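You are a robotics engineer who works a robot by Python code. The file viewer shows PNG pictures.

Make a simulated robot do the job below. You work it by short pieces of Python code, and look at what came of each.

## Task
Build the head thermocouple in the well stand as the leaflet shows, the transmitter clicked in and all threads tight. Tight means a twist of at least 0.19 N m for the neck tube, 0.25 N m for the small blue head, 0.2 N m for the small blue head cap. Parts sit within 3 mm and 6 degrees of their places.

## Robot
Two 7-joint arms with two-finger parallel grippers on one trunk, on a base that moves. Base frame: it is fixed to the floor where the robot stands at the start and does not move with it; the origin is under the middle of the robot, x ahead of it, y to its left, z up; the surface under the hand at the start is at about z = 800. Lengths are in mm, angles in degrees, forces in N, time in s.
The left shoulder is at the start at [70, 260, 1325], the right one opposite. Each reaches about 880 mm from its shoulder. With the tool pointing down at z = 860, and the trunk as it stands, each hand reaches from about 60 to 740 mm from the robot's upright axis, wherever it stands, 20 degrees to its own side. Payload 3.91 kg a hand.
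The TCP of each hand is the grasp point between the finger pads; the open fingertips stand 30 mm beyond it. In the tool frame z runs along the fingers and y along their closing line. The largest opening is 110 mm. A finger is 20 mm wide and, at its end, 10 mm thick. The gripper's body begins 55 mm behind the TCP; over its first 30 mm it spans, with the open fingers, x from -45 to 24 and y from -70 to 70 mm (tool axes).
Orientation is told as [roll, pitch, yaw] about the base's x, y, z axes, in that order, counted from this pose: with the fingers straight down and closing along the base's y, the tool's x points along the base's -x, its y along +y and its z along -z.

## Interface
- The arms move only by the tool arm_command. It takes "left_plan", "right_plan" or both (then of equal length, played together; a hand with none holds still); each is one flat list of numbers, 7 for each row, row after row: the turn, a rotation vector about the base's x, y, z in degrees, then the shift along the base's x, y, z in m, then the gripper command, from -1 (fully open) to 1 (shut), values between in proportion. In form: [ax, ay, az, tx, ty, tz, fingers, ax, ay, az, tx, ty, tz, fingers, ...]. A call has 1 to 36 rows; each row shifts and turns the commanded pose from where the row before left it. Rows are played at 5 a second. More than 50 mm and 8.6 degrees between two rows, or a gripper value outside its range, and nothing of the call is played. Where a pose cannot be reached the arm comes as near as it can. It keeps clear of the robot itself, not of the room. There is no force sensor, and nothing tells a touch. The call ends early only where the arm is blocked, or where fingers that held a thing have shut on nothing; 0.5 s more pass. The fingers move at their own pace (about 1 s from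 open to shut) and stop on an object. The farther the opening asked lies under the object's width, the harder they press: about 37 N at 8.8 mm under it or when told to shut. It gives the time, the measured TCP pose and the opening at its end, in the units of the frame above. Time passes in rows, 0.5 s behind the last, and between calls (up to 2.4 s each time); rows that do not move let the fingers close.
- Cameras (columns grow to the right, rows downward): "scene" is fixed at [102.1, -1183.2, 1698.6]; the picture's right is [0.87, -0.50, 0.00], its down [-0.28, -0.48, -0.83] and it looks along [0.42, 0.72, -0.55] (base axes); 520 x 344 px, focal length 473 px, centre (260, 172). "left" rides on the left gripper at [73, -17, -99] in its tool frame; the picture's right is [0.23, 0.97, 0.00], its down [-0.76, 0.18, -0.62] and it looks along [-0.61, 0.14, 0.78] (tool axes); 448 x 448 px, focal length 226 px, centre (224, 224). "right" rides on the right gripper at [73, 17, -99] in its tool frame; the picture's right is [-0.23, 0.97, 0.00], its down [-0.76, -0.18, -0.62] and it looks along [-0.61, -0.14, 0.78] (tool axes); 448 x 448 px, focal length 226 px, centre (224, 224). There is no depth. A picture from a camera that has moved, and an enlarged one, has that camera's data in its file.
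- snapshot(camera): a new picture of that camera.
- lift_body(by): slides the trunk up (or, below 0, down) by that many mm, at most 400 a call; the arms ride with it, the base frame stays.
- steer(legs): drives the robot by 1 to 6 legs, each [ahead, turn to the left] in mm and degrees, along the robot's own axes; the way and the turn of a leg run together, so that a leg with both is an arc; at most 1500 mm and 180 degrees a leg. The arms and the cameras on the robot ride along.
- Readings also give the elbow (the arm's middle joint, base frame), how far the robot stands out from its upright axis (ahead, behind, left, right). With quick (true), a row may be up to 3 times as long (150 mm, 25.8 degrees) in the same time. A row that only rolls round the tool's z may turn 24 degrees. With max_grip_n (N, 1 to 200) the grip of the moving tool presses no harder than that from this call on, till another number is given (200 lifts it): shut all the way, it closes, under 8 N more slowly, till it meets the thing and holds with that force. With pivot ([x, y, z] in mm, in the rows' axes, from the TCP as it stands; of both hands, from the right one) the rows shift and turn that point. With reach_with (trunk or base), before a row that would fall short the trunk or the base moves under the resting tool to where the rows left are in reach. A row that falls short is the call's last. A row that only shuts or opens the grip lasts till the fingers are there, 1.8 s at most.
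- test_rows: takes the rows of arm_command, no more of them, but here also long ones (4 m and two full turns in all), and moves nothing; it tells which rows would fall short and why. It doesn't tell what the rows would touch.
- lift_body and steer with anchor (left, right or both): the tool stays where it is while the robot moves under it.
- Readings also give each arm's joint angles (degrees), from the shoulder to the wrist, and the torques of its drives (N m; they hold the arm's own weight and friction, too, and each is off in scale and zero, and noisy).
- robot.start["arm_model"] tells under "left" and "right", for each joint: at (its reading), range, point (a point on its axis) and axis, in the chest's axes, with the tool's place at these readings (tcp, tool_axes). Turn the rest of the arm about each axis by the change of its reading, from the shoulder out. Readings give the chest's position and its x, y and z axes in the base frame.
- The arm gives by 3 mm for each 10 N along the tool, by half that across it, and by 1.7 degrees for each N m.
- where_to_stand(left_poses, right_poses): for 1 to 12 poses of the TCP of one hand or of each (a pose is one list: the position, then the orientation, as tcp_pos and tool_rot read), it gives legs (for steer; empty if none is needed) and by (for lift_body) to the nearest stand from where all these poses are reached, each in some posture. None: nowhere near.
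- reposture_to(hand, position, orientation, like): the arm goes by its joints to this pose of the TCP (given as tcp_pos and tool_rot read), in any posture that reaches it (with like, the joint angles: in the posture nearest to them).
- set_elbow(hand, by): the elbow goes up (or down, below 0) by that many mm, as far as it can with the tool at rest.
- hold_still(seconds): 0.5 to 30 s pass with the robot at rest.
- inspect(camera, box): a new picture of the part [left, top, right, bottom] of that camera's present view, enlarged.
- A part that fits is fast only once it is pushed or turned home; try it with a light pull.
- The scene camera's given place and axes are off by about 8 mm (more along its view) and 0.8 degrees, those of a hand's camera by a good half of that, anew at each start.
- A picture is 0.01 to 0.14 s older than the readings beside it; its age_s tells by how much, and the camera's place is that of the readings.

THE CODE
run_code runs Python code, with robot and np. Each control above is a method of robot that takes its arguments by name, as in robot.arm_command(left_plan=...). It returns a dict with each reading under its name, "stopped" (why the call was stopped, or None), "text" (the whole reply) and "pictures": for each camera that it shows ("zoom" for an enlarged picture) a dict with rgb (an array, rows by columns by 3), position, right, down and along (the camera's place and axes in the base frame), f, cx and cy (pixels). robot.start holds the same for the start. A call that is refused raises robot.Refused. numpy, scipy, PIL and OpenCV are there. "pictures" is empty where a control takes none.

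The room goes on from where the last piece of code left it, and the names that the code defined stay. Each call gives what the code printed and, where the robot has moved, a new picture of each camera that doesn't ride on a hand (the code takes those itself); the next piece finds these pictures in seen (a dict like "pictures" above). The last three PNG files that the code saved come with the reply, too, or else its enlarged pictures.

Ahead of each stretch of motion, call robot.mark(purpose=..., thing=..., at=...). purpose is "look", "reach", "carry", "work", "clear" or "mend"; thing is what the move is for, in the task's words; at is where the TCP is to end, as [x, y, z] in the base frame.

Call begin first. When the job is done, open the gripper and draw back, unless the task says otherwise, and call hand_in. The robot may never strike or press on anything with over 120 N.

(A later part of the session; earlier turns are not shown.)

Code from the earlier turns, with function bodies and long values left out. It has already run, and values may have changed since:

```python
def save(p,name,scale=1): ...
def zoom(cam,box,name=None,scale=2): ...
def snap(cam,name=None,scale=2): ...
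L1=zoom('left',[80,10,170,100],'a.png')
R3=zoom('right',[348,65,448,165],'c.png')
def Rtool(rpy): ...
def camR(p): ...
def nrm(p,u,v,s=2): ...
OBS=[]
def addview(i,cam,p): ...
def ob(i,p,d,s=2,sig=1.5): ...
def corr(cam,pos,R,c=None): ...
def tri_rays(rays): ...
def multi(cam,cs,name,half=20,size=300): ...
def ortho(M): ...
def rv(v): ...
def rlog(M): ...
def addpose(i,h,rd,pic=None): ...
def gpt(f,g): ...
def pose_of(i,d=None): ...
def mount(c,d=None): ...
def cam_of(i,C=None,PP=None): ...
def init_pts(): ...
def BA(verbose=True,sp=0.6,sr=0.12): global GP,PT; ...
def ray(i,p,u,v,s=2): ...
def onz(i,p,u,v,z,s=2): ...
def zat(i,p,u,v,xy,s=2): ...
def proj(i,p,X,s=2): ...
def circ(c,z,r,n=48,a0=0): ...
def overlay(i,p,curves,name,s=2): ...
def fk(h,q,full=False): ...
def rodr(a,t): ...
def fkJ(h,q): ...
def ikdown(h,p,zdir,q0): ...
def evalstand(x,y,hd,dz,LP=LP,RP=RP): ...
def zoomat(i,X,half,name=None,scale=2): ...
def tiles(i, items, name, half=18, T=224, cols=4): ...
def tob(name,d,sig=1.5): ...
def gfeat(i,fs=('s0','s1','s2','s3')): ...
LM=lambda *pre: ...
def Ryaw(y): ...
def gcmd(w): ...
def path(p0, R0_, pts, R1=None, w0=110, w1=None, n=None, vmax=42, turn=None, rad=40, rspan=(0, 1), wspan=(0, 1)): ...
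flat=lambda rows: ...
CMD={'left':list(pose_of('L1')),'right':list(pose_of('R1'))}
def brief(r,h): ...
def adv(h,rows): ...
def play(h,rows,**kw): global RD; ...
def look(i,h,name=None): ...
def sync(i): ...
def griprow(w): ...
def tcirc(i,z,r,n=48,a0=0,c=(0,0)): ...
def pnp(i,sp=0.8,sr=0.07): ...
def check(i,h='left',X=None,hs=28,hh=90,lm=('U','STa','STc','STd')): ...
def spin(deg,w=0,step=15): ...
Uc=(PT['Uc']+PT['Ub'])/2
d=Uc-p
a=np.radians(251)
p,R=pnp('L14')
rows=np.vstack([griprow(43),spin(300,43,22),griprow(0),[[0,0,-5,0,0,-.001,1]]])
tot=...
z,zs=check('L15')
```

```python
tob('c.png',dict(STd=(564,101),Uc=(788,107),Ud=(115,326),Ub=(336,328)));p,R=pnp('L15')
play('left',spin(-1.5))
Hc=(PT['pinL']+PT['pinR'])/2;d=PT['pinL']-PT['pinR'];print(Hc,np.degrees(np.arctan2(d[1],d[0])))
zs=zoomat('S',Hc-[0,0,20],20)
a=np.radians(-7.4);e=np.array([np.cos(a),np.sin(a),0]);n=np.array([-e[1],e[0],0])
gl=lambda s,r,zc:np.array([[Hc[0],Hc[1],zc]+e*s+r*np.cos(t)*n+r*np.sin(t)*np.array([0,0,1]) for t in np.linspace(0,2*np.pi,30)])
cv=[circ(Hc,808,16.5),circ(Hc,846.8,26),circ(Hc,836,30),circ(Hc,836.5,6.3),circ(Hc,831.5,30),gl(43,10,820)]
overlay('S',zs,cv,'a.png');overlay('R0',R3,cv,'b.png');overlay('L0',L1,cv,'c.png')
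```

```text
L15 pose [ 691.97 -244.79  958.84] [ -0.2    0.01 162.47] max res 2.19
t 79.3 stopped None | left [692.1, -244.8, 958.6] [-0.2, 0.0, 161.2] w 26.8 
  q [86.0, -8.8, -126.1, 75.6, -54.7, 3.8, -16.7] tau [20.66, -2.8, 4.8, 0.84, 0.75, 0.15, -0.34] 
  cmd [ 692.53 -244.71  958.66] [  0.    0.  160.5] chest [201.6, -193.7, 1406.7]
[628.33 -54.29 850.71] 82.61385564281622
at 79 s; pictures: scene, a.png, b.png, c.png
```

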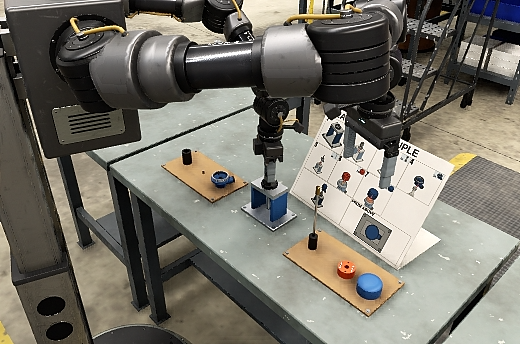

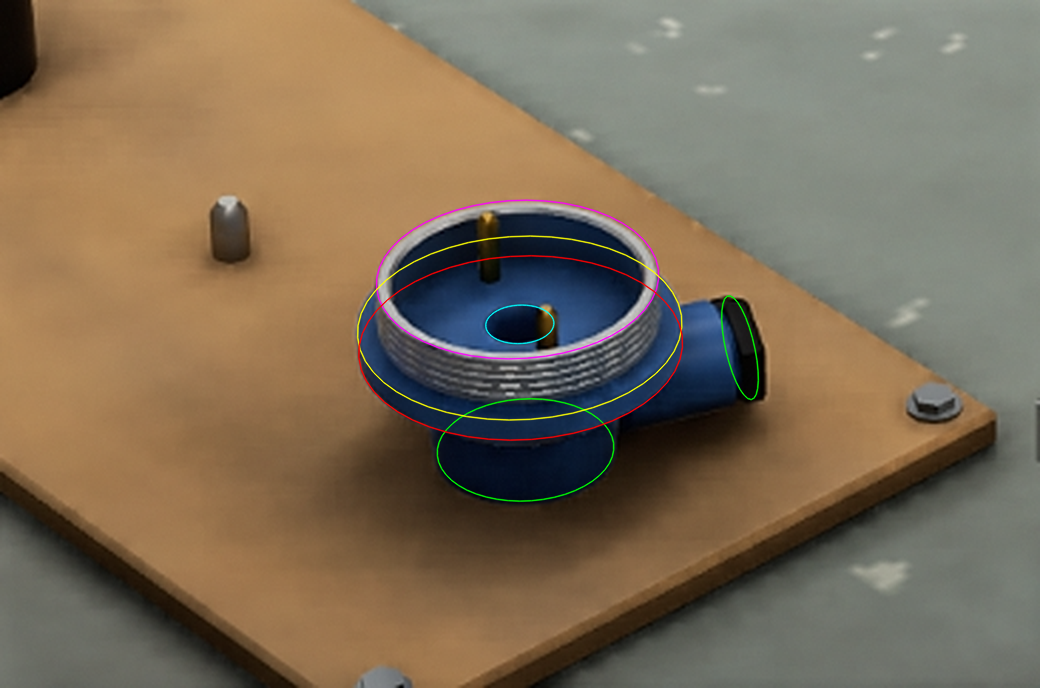

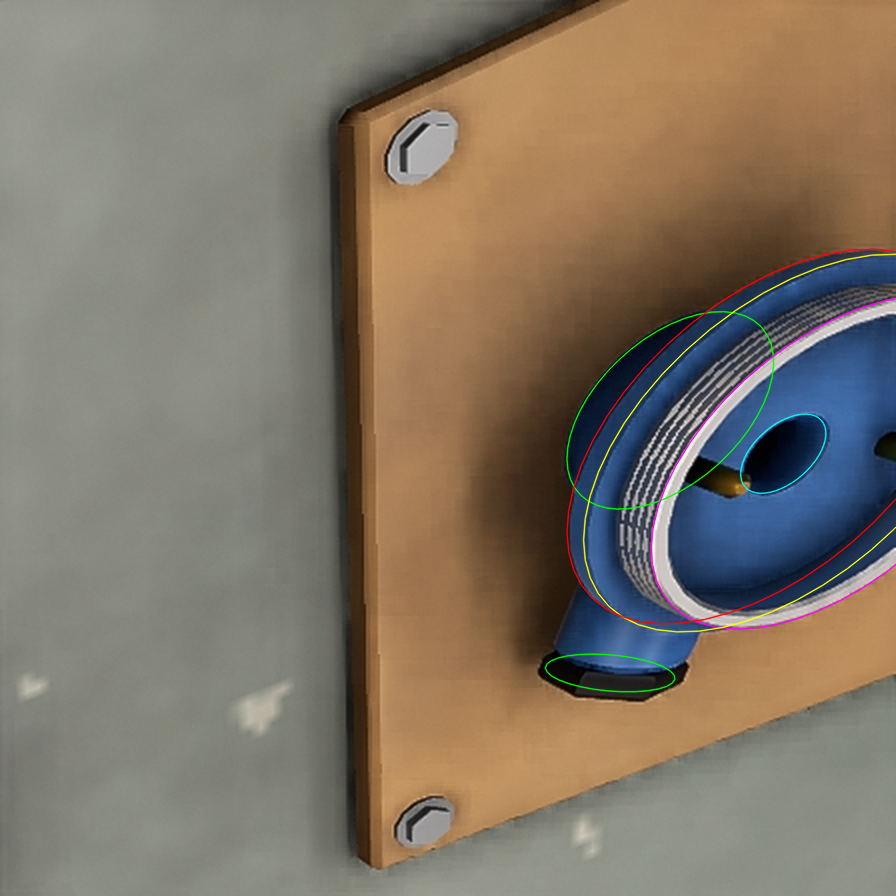

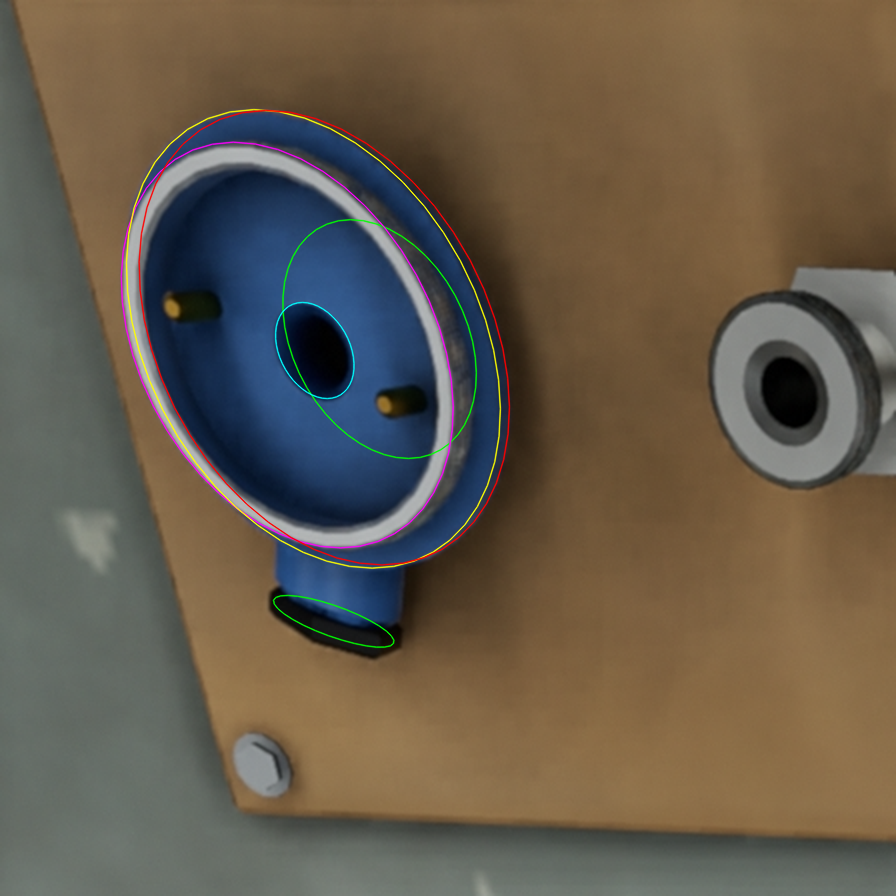

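```python
robot.mark(purpose='clear',thing='neck tube',at=[692,-245,1035])
p=CMD['left'][0]
play('left',np.vstack([griprow(46),path(*CMD['left'],[[p[0],p[1],1030]],None,46,70,turn=25,vmax=30)]))
robot.mark(purpose='reach',thing='small blue head',at=[628,-54,867])
play('left',path(*CMD['left'],[[p[0]-12,p[1]+35,1040],[Hc[0],Hc[1],975],[Hc[0],Hc[1],897]],Ryaw(-97.4),70,74,rspan=(0,.92)))
look('L16','left');z=zoomat('L16',Hc-[0,0,10],75,'a.png');tiles('L16',LM('TL','pin'),'c.png')
ZN=zoomat('S',Uc+[0,0,45],22,'b.png')
```

```text
t 82.2 stopped None | left [691.1, -245.7, 1030.5] [-0.5, 0.0, -174.5] w 68.9 
  q [91.1, -5.4, -115.9, 82.4, -64.8, 3.8, 9.0] tau [20.9, 0.58, 4.81, 1.3, -0.25, 0.17, 0.06] 
  cmd [ 692.53 -244.71 1030.  ] [   0.     0.  -174.5] chest [202.5, -193.7, 1407.5]
t 85.8 stopped None | left [628.5, -54.3, 896.2] [-0.4, 0.2, -97.4] w 74.8 
  q [71.7, 22.8, -115.5, 100.0, -60.2, -22.4, 72.9] tau [19.0, -0.1, 4.59, 4.11, -0.5, 0.45, 0.13] 
  cmd [628.33 -54.29 897.  ] [  0.    0.  -97.4] chest [203.7, -193.7, 1407.6]
L16 tcp [628.5 -54.3 896.2] by cam [628.45 -55.64 897.27]
c.png [('TLc', (112, 112)), ('TLd', (336, 112)), ('pinL', (560, 112)), ('pinR', (784, 112))]
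at 86 s; pictures: scene, a.png, c.png, b.png
```

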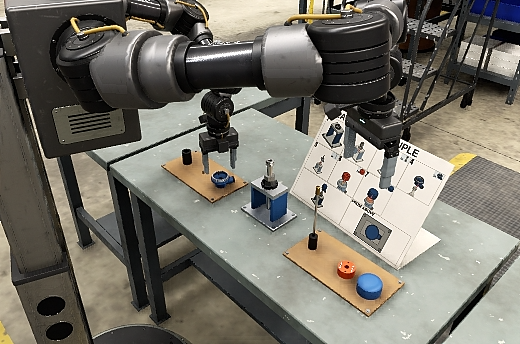

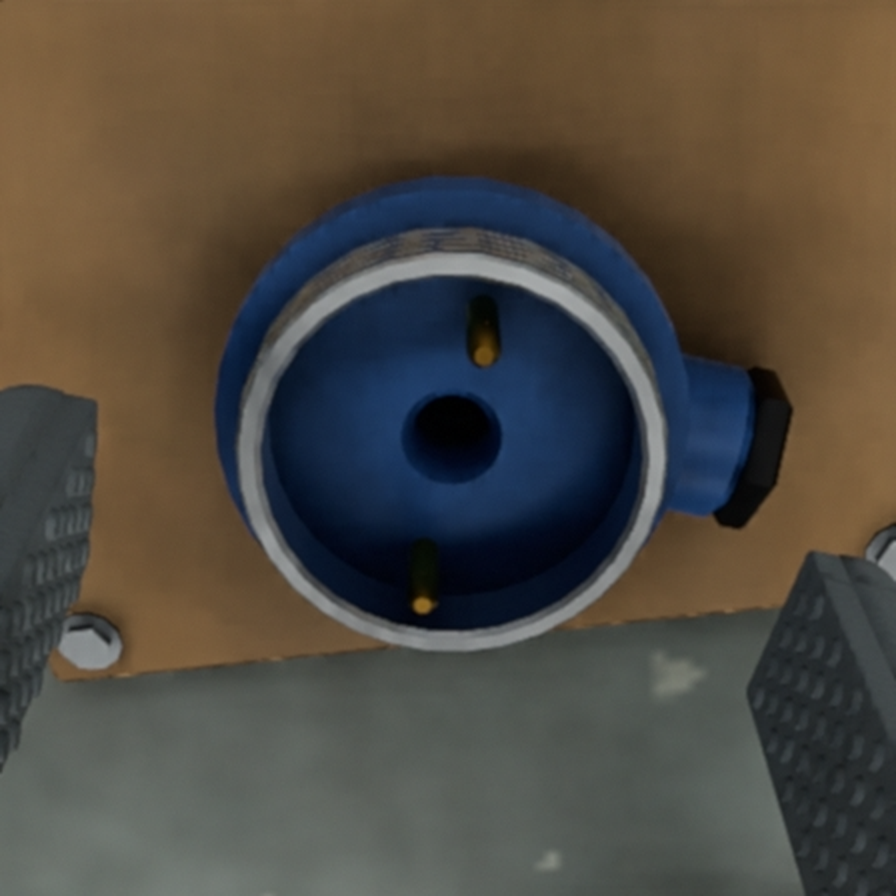

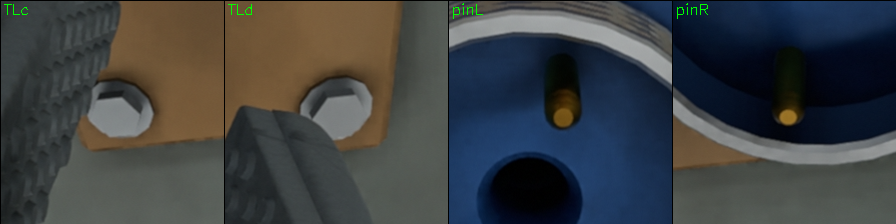

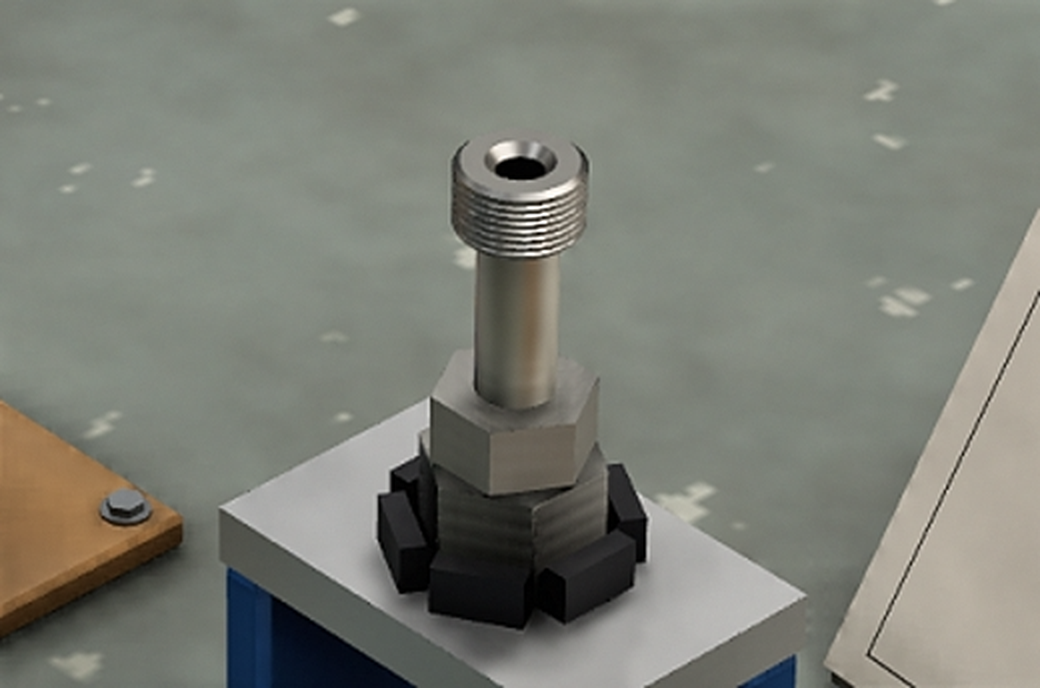

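```python
tob('c.png',dict(TLc=(118,116),TLd=(338,114),pinL=(563,117),pinR=(788,116)));p,R=pnp('L16')
print('neck top',zat('S',ZN,521,160,Uc),Uc)
CMD['left'][0]=p.copy()
rows=np.vstack([path(*CMD['left'],[[Hc[0],Hc[1],867.3]],rv([.25,-.1,0])@Ryaw(-97.4),74,68,vmax=12),griprow(0)])
play('left',rows,max_grip_n=25);CMD['left'][1]=Ryaw(-97.4)
look('L17','left');z=zoomat('L17',Hc-[0,0,10],80);tiles('L17',LM('TL','pin'),'c.png');zs=zoomat('S',Hc-[0,0,10],22)
def headcv(i,off=(0,0),z0=20.5): return [tcirc(i,z0,26,c=off),tcirc(i,z0+10.8,30,c=off),tcirc(i,z0+10.3,6.3,c=off),tcirc(i,z0+38.8,16.7,c=off),tcirc(i,z0+15.3,30,c=off)]
overlay('L17',z,headcv('L17'),'a.png');overlay('S',zs,headcv('L17'),'b.png')
```

```text
L16 pose [627.97 -54.4  896.91] [ -0.31   0.13 -97.35] max res 1.57
neck top [ 692.51 -244.7   987.98] [ 692.53 -244.71  903.58]
t 88.1 stopped None | left [628.7, -55.1, 867.8] [-0.1, 0.5, -97.3] w 50.7 
  q [68.5, 21.7, -116.2, 95.1, -57.5, -23.4, 69.3] tau [17.68, -0.38, 4.35, 4.11, -0.06, 0.39, 0.15] 
  cmd [628.33 -54.29 867.3 ] [  0.07   0.26 -97.4 ] chest [203.5, -193.7, 1407.6]
L17 tcp [628.7 -55.1 867.8] by cam [628.53 -55.12 868.32]
c.png [('TLc', (112, 112)), ('TLd', (336, 112)), ('pinL', (560, 112)), ('pinR', (784, 112))]
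at 88 s; pictures: scene, c.png, a.png, b.png
```

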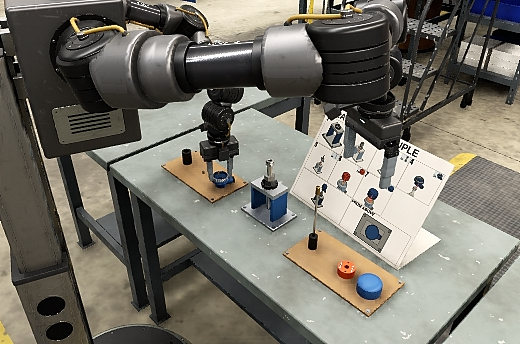

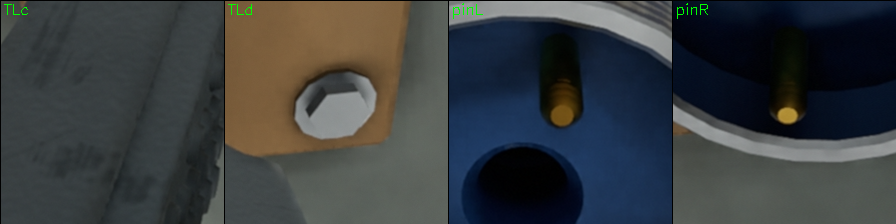

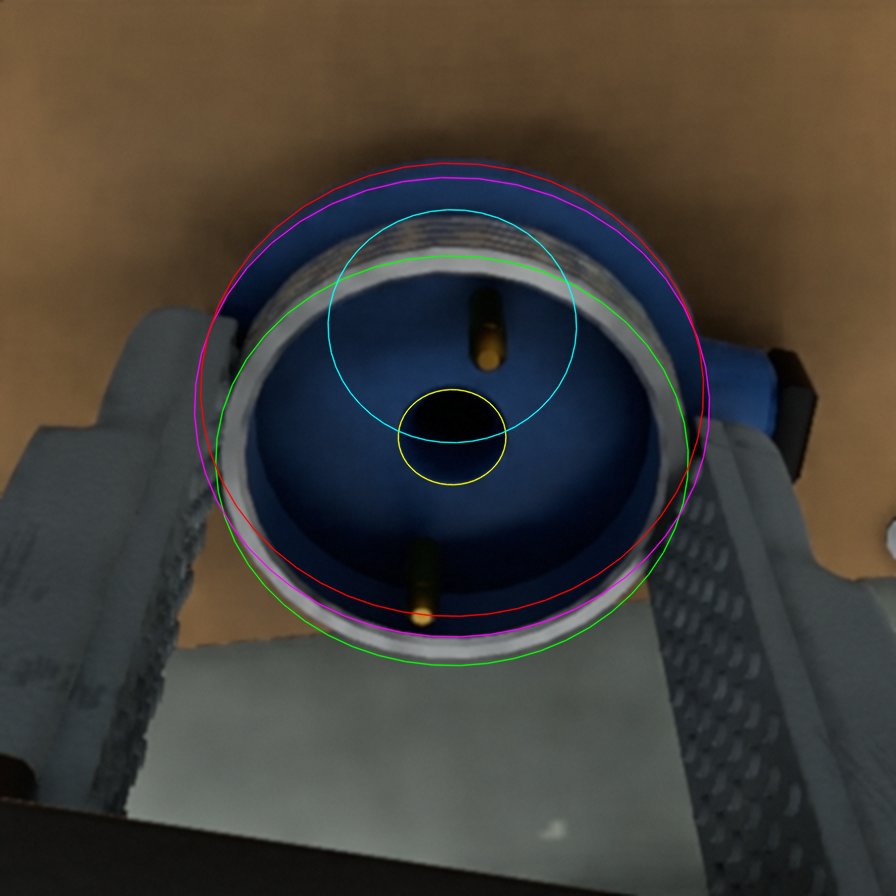

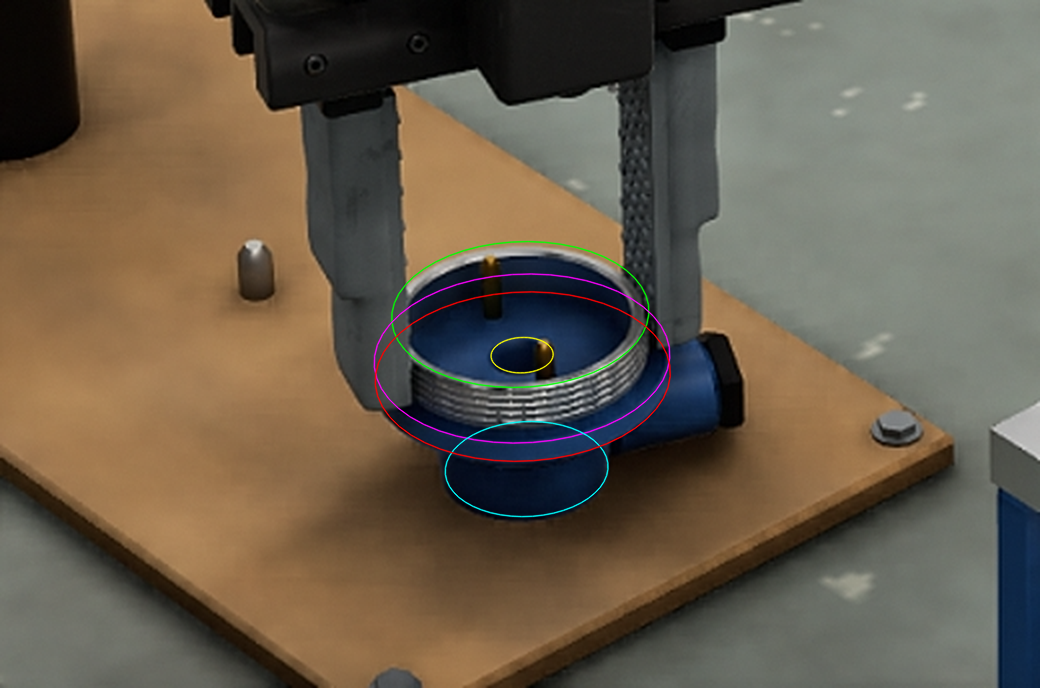

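```python
robot.mark(purpose='carry',thing='small blue head',at=[692,-245,1042])
p=CMD['left'][0];T=Uc-Ryaw(-166)@[.6,0,0]
play('left',path(*CMD['left'],[[p[0],p[1],965],[T[0]-28,T[1]+80,1082],[T[0],T[1],1085],[T[0],T[1],1058]],Ryaw(-166),0,0,vmax=38,rad=45,rspan=(.12,.92)))
look('L18','left');X=np.array([Uc[0],Uc[1],1015]);z=zoomat('L18',X,80);tiles('L18',LM('U','ST','TRa','TLd'),'c.png');zs=zoomat('S',X,28)
cv=headcv('L18',(.6,0),21.2)+[circ(Uc,976,11.8)]
overlay('L18',z,cv,'a.png');overlay('S',zs,cv,'b.png')
```

```text
t 91.8 stopped None | left [692.6, -244.3, 1057.9] [0.2, 0.6, -165.8] w 50.7 
  q [94.8, -4.7, -115.5, 86.0, -64.5, 5.4, 20.1] tau [22.17, 0.49, 5.03, 1.19, -0.23, 0.21, 0.13] 
  cmd [ 691.94 -244.86 1058.  ] [   0.    0. -166.] chest [203.8, -194.0, 1407.9]
L18 tcp [ 692.6 -244.3 1057.9] by cam [ 693.28 -245.66 1058.71]
c.png [('TLd', (112, 112)), ('STa', (336, 112)), ('STc', (560, 112)), ('STd', (784, 112)), ('Uc', (112, 336)), ('Ud', (336, 336)), ('Ub', (560, 336)), ('TRa', (784, 336))]
at 92 s; pictures: scene, c.png, a.png, b.png
```

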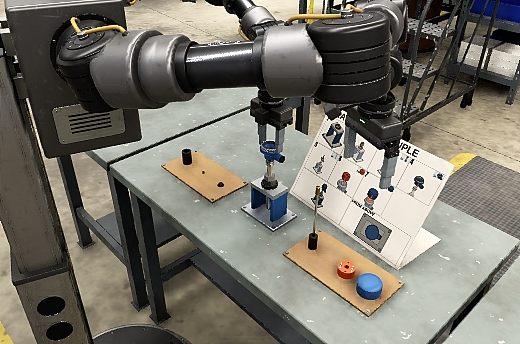

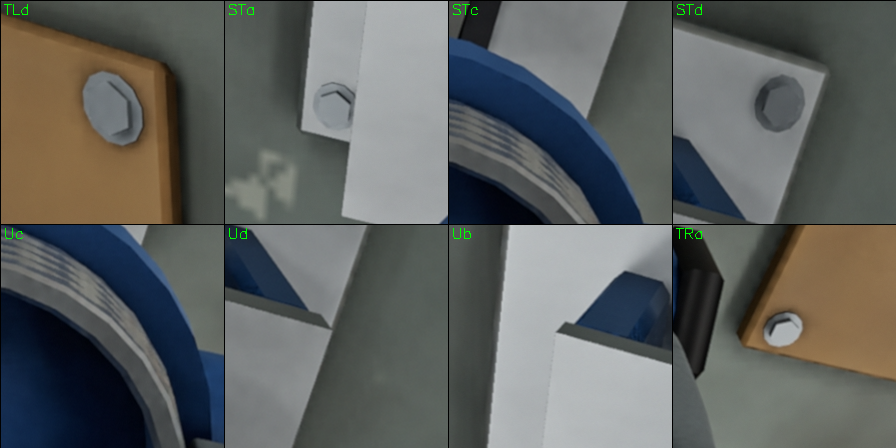

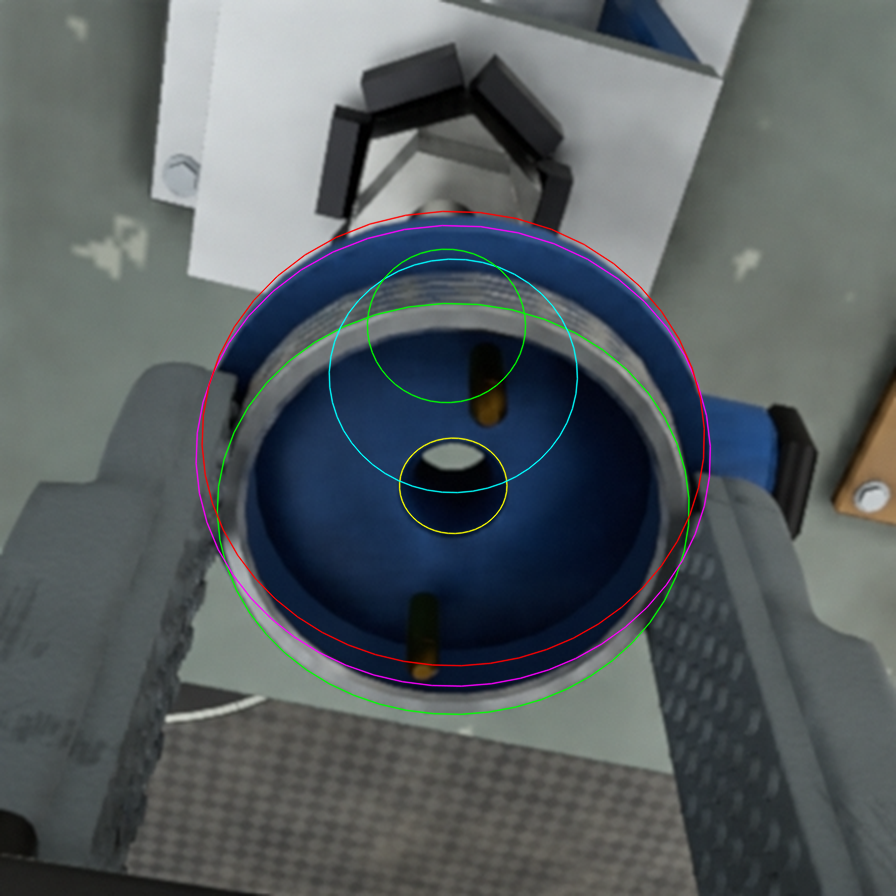

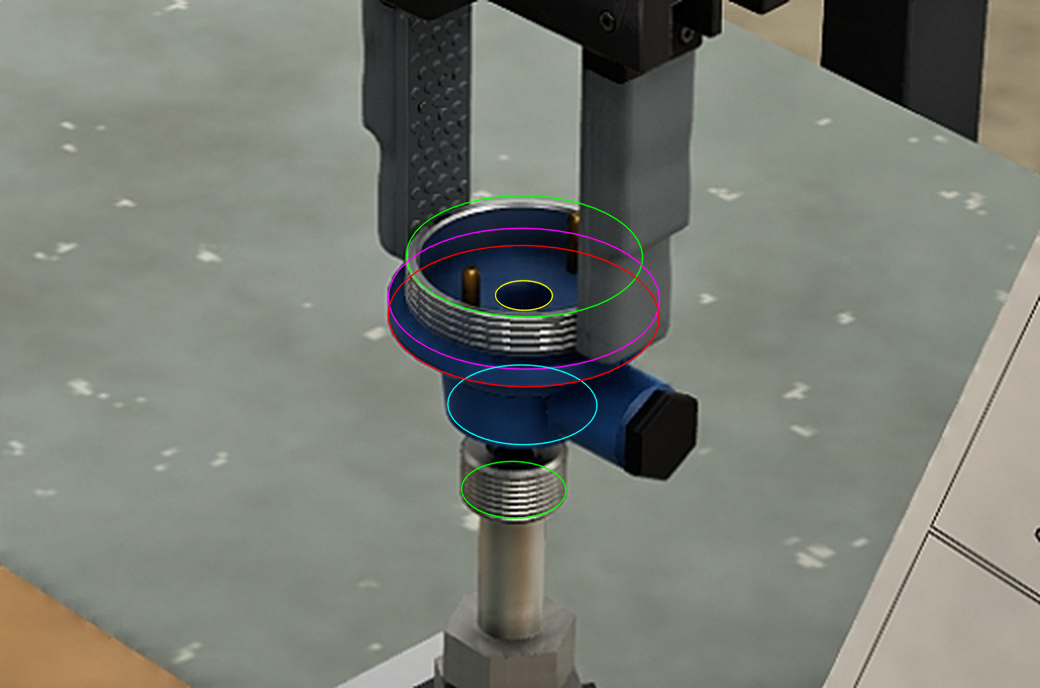

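```python
tob('c.png',dict(TLd=(108,109),STa=(334,109),STd=(779,106),Ud=(331,329),Ub=(556,332),TRa=(784,332)));p,R=pnp('L18')
cv=headcv('L18',(.6,0),21.2)+[circ(Uc,976,11.8)]
overlay('S',zs,cv,'d.png')
b=p+R@[.3,0,60];print(b,Uc-b)
CMD['left'][0]=p.copy();T=p+Uc-b
play('left',path(*CMD['left'],[[T[0],T[1],1052],[T[0],T[1],1039]],None,0,0,vmax=3.2,rad=2))
X=np.array([Uc[0],Uc[1],1005])
z,zs=check('L19',X=X,lm=('U','ST','TRa','TLd'))
```

```text
L18 pose [ 692.65 -245.79 1058.85] [   0.22    0.55 -165.94] max res 1.99
[ 693.55 -245.8   998.85] [ -1.02   1.09 -95.27]
t 93.7 stopped None | left [692.5, -244.0, 1038.8] [0.1, 0.5, -165.8] w 50.7 
  q [92.8, -4.9, -116.6, 84.6, -63.5, 4.1, 19.2] tau [20.7, 0.0, 4.61, 0.57, -0.45, 0.28, 0.09] 
  cmd [ 691.62 -244.7  1039.  ] [   0.    0. -166.] chest [203.3, -194.0, 1408.3]
L19 tcp [ 692.5 -244.  1038.8] by cam [ 692.02 -245.24 1040.37]
c.png [('TLd', (112, 112)), ('STa', (336, 112)), ('STc', (560, 112)), ('STd', (784, 112)), ('Uc', (112, 336)), ('Ud', (336, 336)), ('Ub', (560, 336)), ('TRa', (784, 336))]
at 94 s; pictures: scene, a.png, b.png, c.png
```

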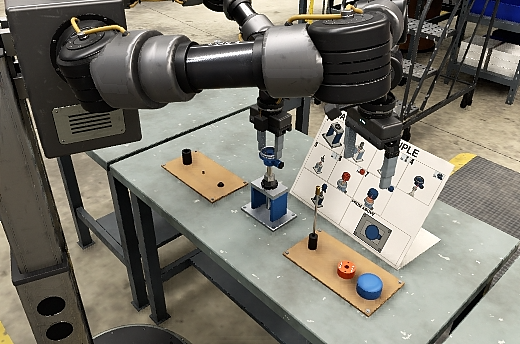

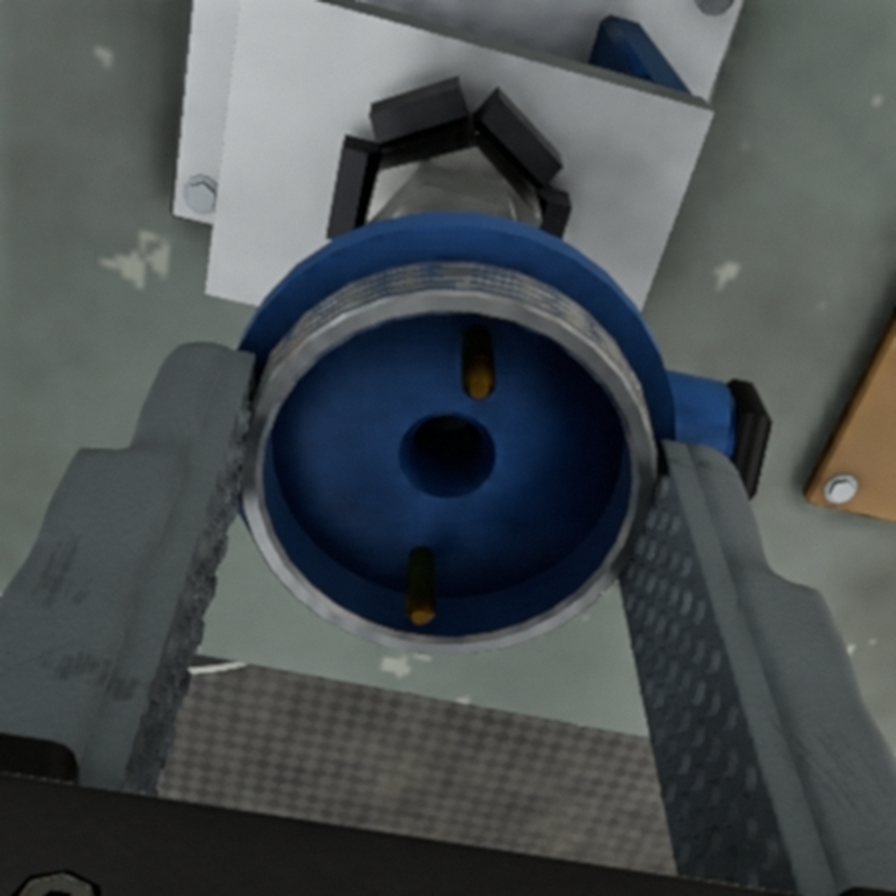

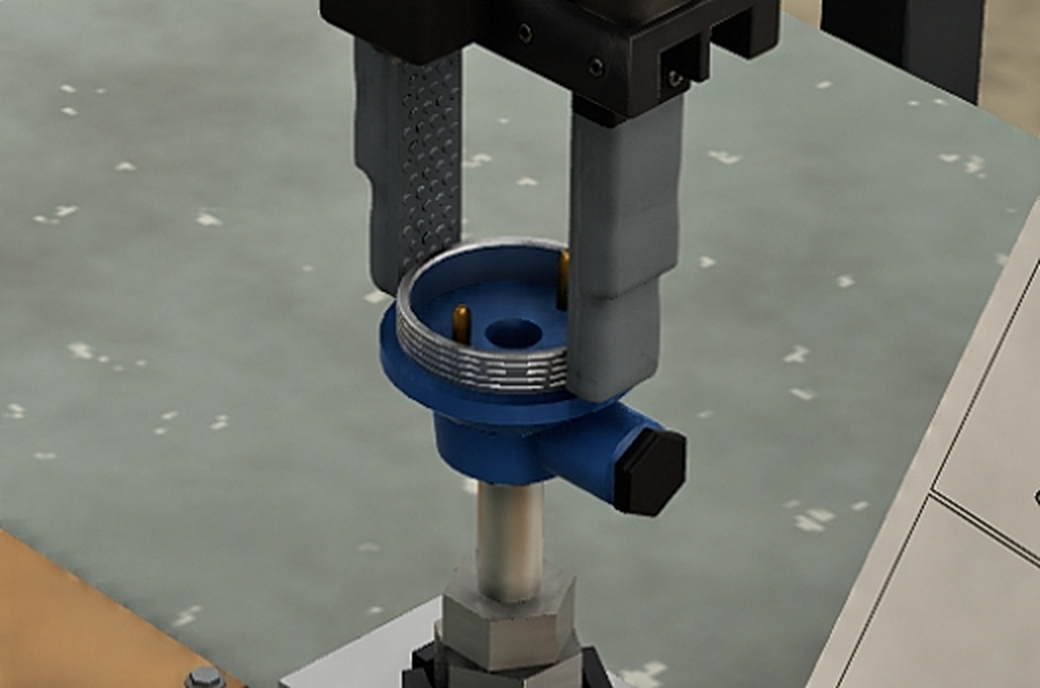

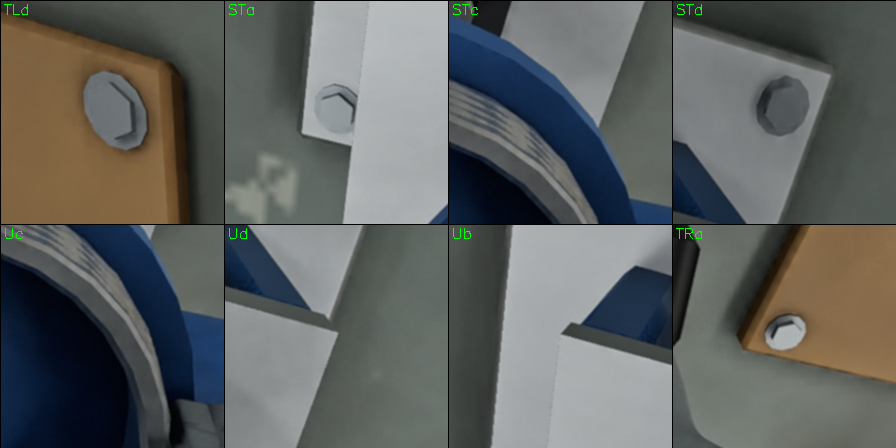

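```python
tob('c.png',dict(TLd=(111,111),STa=(336,112),STd=(783,108),Ud=(336,332),Ub=(561,334),TRa=(786,335)));p,R=pnp('L19')
def bluebottom(zs):
    im=np.asarray(zs['rgb']).astype(float);u,v=proj('S',zs,[Uc[0],Uc[1],975],1)[0];u=int(u)
    col=(im[:,u-4:u+5,2]-im[:,u-4:u+5,0]).mean(1);rows=np.arange(int(v)-5,int(v)+35);c=col[rows];th=(c[:4].mean()+c[-5:].mean())/2
    j=np.where(c>th)[0].max();vv=rows[j]+.5+(c[j]-th)/(c[j]-c[j+1]);o,_=cam_of('S');d=(o-Uc)[:2];d/=np.linalg.norm(d)
    return zat('S',zs,u+.5,vv,Uc[:2]+16.7*d,1)[2]
print('bottom',bluebottom(zs))
robot.mark(purpose='work',thing='small blue head',at=[692,-245,1034])
play('left',[[0,0,0,0,0,-.002,1],[0,0,0,0,0,-.0015,1]])
zs=zoomat('S',X,28,'b.png');print('bottom',bluebottom(zs))
```

```text
L19 pose [ 691.92 -244.72 1039.65] [   0.09    0.43 -165.94] max res 2.04
bottom 978.1643717589634
t 94.3 stopped None | left [692.6, -244.2, 1038.8] [-0.1, 0.4, -165.9] w 50.7 
  q [92.7, -5.1, -116.7, 84.2, -63.5, 4.3, 18.9] tau [17.47, -0.37, 2.75, 1.17, -0.37, 0.39, 0.05] 
  cmd [ 691.62 -244.7  1035.5 ] [   0.    0. -166.] chest [201.9, -193.3, 1407.0]
bottom 978.0437716957282
at 94 s; pictures: scene, b.png
```

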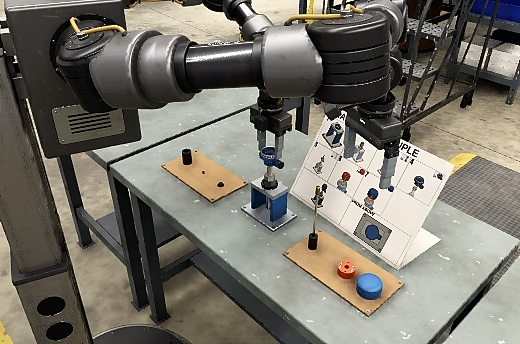

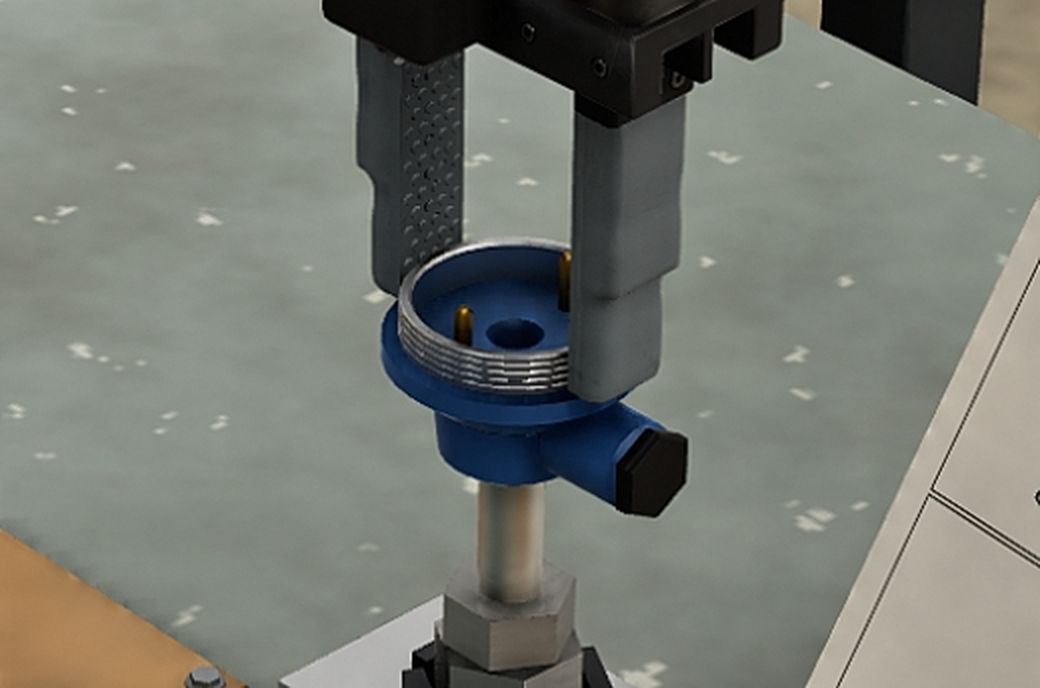

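```python
play('left',spin(-185),max_grip_n=15);tot=185
zs=zoomat('S',X,28,'b.png');print('bottom',bluebottom(zs))
```

```text
t 97.5 stopped None | left [691.3, -243.5, 1038.1] [-0.2, 0.1, 9.6] w 50.8 
  q [101.1, -9.6, -131.3, 87.5, -46.9, 12.1, -157.5] tau [17.48, 0.37, 3.14, 2.28, -0.2, 1.2, 0.11] 
  cmd [ 691.62 -244.7  1035.5 ] [0. 0. 9.] chest [202.2, -195.3, 1405.5]
bottom 977.2969897457732
at 97 s; pictures: scene, b.png
```

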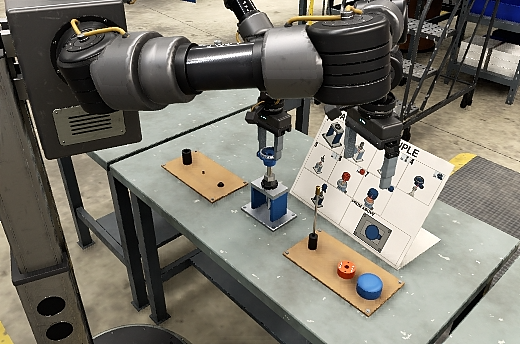

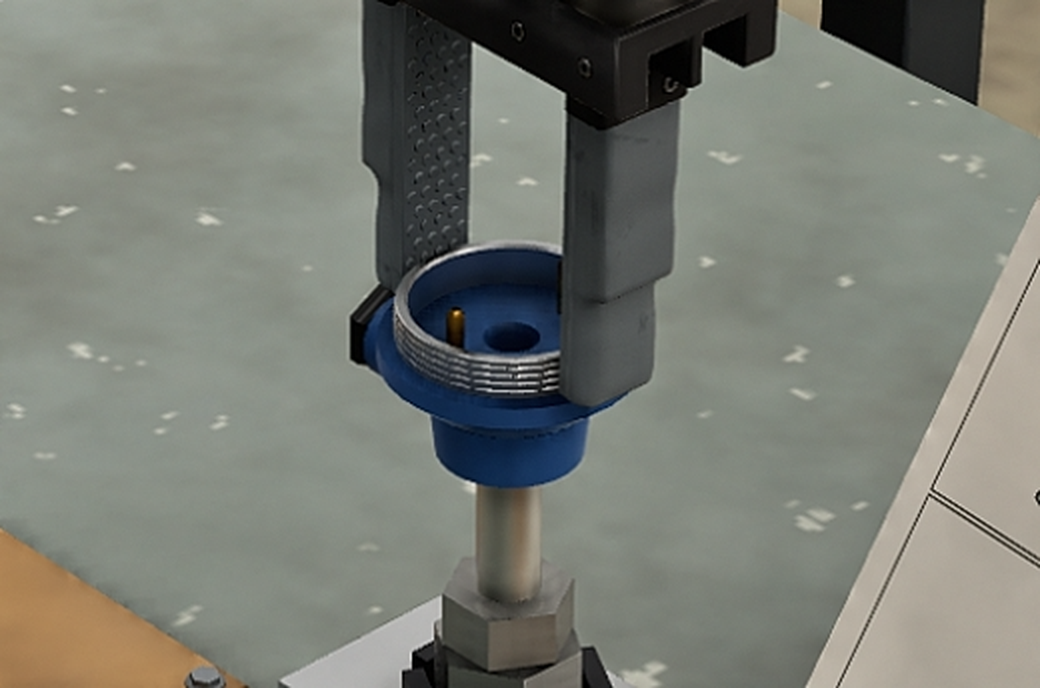

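```python
def stroke(h,tot,total,base,thr=0.17,every=90,extra=3):
    end=tot+total;tight=False
    while tot<end-1e-6:
        nxt=min(end,(np.floor((tot-extra+20)/every)+1)*every+extra)
        if end-nxt<12: end=nxt
        r=play(h,spin(-(nxt-tot),step=18));tot=nxt
        if r['stopped'] or abs(r[h+'_joint torques'][6]-base)>thr: tight=True;break
    print('total',tot,'tight',tight);return tot,tight
rows=np.vstack([[[0,0,0,.0005,-.0003,.0026,1]],griprow(68),spin(335,68,22),griprow(0)])
play('left',rows)
tot,tight=stroke('left',tot,335,0.1)
zs=zoomat('S',X,28,'b.png');print('bottom',bluebottom(zs))
```

```text
t 103.3 stopped None | left [691.0, -244.7, 1036.5] [-0.3, 0.5, -15.7] w 51.0 
  q [86.0, -2.7, -105.0, 81.3, -74.6, -1.8, 163.6] tau [21.65, -1.57, 5.8, 1.79, -0.16, 0.56, 0.1] 
  cmd [ 692.12 -245.   1038.1 ] [  0.   0. -16.] chest [203.2, -193.3, 1406.2]
t 104.8 stopped None | left [692.4, -243.6, 1036.5] [-0.1, 0.6, -103.9] w 51.0 
  q [94.2, -6.1, -119.7, 84.3, -60.8, 6.4, 82.2] tau [21.0, -0.32, 5.6, 1.05, -0.19, 0.67, 0.16] 
  cmd [ 692.12 -245.   1038.1 ] [   0.    0. -104.] chest [202.3, -194.4, 1409.2]
t 106.3 stopped None | left [691.3, -243.1, 1037.9] [-0.2, 0.7, 166.0] w 51.0 
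  q [98.4, -8.1, -126.8, 87.0, -52.6, 8.8, -3.3] tau [20.82, 1.46, 4.08, 1.46, -0.39, 0.8, 0.08] 
  cmd [ 692.12 -245.   1038.1 ] [  0.   0. 166.] chest [203.1, -194.5, 1404.8]
t 108.0 stopped None | left [691.0, -243.6, 1037.6] [-0.4, 0.4, 76.1] w 51.1 
  q [98.3, -7.9, -126.9, 87.0, -51.9, 9.1, -93.3] tau [20.38, 1.56, 4.19, 0.47, -0.35, 0.69, 0.05] 
  cmd [ 692.12 -245.   1038.1 ] [ 0.  0. 76.] chest [203.9, -193.2, 1406.2]
t 109.4 stopped None | left [690.1, -243.7, 1036.1] [0.1, 0.4, 9.0] w 51.1 
  q [100.2, -9.3, -130.0, 86.9, -48.7, 11.9, -159.0] tau [21.43, 1.21, 4.2, 0.08, -0.12, 0.68, 0.07] 
  cmd [ 692.12 -245.   1038.1 ] [0. 0. 9.] chest [202.1, -192.7, 1405.1]
total 520 tight False
bottom 976.1175515501861
at 109 s; pictures: scene, b.png
```

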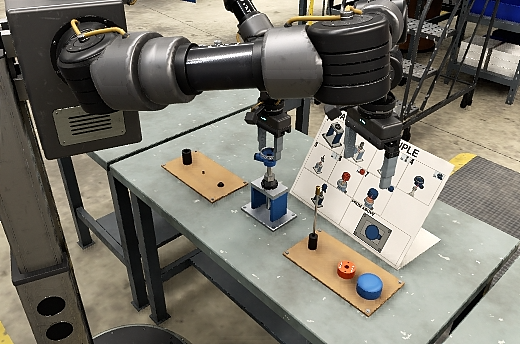

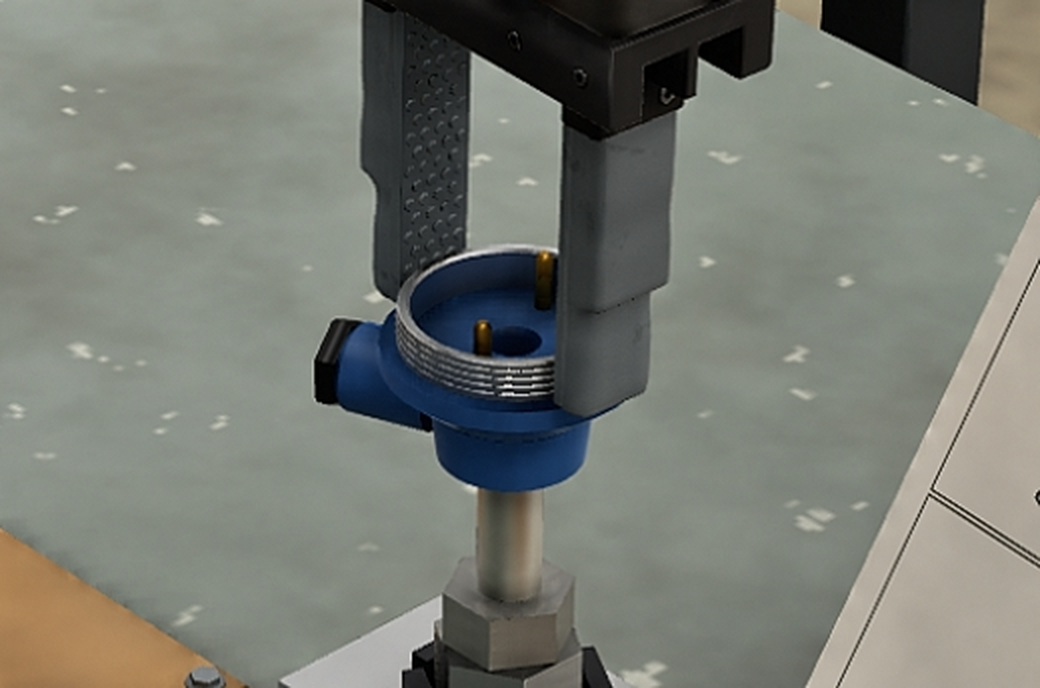

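```python
rows=np.vstack([griprow(68),spin(335,68,22),[[0,0,0,.0011,-.0005,-.0004,gcmd(62)]],griprow(0)])
play('left',rows)
tot,tight=stroke('left',tot,335,0.1)
zs=zoomat('S',X,28,'b.png');print('bottom',bluebottom(zs))
```

```text
t 115.0 stopped None | left [691.0, -245.0, 1036.9] [-0.2, 0.4, -15.5] w 51.3 
  q [86.9, -3.1, -106.7, 81.1, -73.1, -0.6, 163.9] tau [21.56, -1.54, 5.94, 2.05, -0.23, 0.41, 0.21] 
  cmd [ 693.22 -245.5  1037.7 ] [  0.   0. -16.] chest [202.5, -194.6, 1405.5]
t 115.9 stopped None | left [690.8, -245.3, 1036.8] [0.0, 0.3, -38.7] w 51.2 
  q [89.0, -4.0, -111.0, 81.7, -69.2, 1.8, 142.5] tau [21.89, -1.08, 6.46, 2.31, -0.02, 0.53, 0.18] 
  cmd [ 693.22 -245.5  1037.7 ] [  0.   0. -39.] chest [202.3, -194.7, 1409.4]
t 117.5 stopped None | left [692.4, -244.1, 1036.3] [-0.3, 0.1, -129.0] w 51.2 
  q [97.4, -8.1, -125.6, 85.3, -54.3, 9.7, 60.3] tau [21.88, 1.08, 4.22, 0.43, -0.56, 0.22, 0.12] 
  cmd [ 693.22 -245.5  1037.7 ] [   0.    0. -129.] chest [203.4, -193.3, 1407.7]
t 119.1 stopped None | left [691.3, -245.2, 1036.2] [-0.1, 0.5, 141.1] w 51.2 
  q [98.2, -7.8, -125.9, 86.6, -53.4, 9.1, -28.7] tau [21.06, 0.28, 5.19, 0.34, 0.18, 0.35, 0.08] 
  cmd [ 693.22 -245.5  1037.7 ] [  0.   0. 141.] chest [202.3, -193.8, 1402.5]
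t 121.5 stopped None | left [692.2, -244.8, 1037.7] [0.1, 0.2, 51.3] w 51.2 
  q [98.4, -8.0, -125.9, 86.2, -53.3, 10.3, -118.8] tau [23.57, 1.23, 5.85, 0.2, -0.08, 0.29, 0.12] 
  cmd [ 693.22 -245.5  1037.7 ] [ 0.  0. 51.] chest [202.5, -194.0, 1402.0]
t 122.6 stopped None | left [693.5, -243.7, 1036.9] [0.1, 0.3, 9.2] w 51.2 
  q [100.9, -9.8, -130.7, 87.0, -47.9, 12.5, -158.1] tau [22.9, 0.87, 4.58, -0.92, 0.15, 0.37, 0.08] 
  cmd [ 693.22 -245.5  1037.7 ] [0. 0. 9.] chest [201.2, -192.8, 1403.2]
total 855 tight False
bottom 974.6737225109005
at 123 s; pictures: scene, b.png
```

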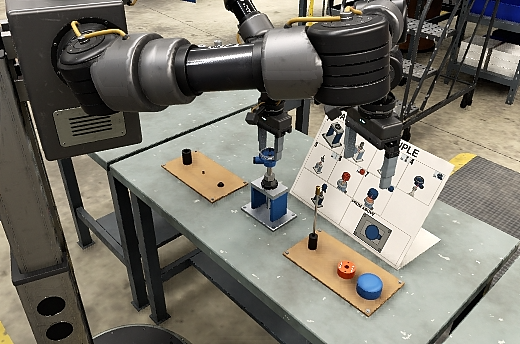

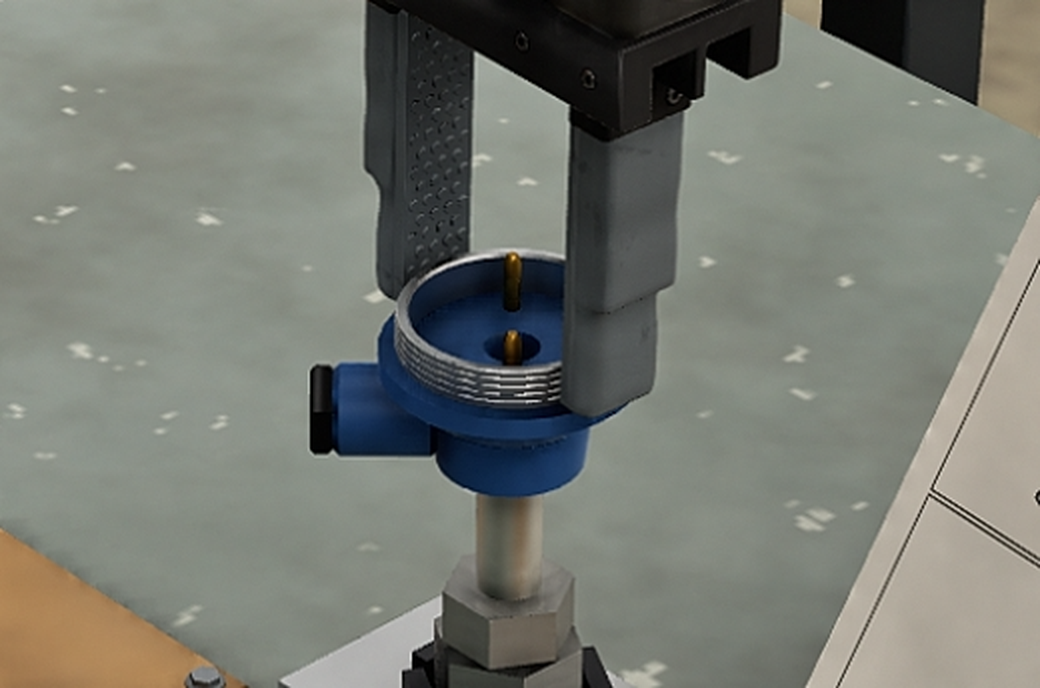

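```python
rows=np.vstack([griprow(68),spin(260,68,22),[[0,0,0,0,0,-.002,gcmd(62)]],griprow(0)])
play('left',rows)
tot,tight=stroke('left',tot,226,0.1,every=180,extra=1)
z,zs=check('L20',X=X,lm=('U','ST','TRa','TLd'));print('bottom',bluebottom(zs))
```

```text
t 127.7 stopped None | left [692.7, -244.3, 1036.1] [0.0, 0.4, -90.6] w 51.5 
  q [89.5, -4.0, -110.4, 82.4, -70.1, 1.6, 91.2] tau [20.17, -1.07, 5.14, 2.09, -0.23, 0.63, 0.13] 
  cmd [ 693.22 -245.5  1035.7 ] [  0.   0. -91.] chest [200.8, -192.5, 1402.9]
t 129.0 stopped None | left [692.4, -244.4, 1035.9] [0.1, 0.3, -136.7] w 51.5 
  q [94.1, -5.6, -118.3, 84.7, -62.0, 5.9, 49.2] tau [21.87, -1.0, 5.14, 0.6, -0.04, 0.54, 0.1] 
  cmd [ 693.22 -245.5  1035.7 ] [   0.    0. -137.] chest [202.3, -193.9, 1401.2]
t 132.3 stopped None | left [692.8, -243.8, 1036.4] [-0.1, 0.3, 43.8] w 51.0 
  q [98.0, -7.3, -125.0, 86.3, -54.2, 9.7, -126.9] tau [20.04, -0.42, 4.33, 0.32, 0.03, 0.46, -0.2] 
  cmd [ 693.22 -245.5  1035.7 ] [ 0.  0. 43.] chest [201.9, -194.0, 1400.8]
total 1081 tight True
L20 tcp [ 692.8 -243.8 1036.4] by cam [ 692.69 -244.93 1038.16]
c.png [('TLd', (112, 112)), ('STa', (336, 112)), ('STc', (560, 112)), ('STd', (784, 112)), ('Uc', (112, 336)), ('Ud', (336, 336)), ('Ub', (560, 336))]
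bottom 973.4412439589202
at 132 s; pictures: scene, a.png, b.png, c.png
```

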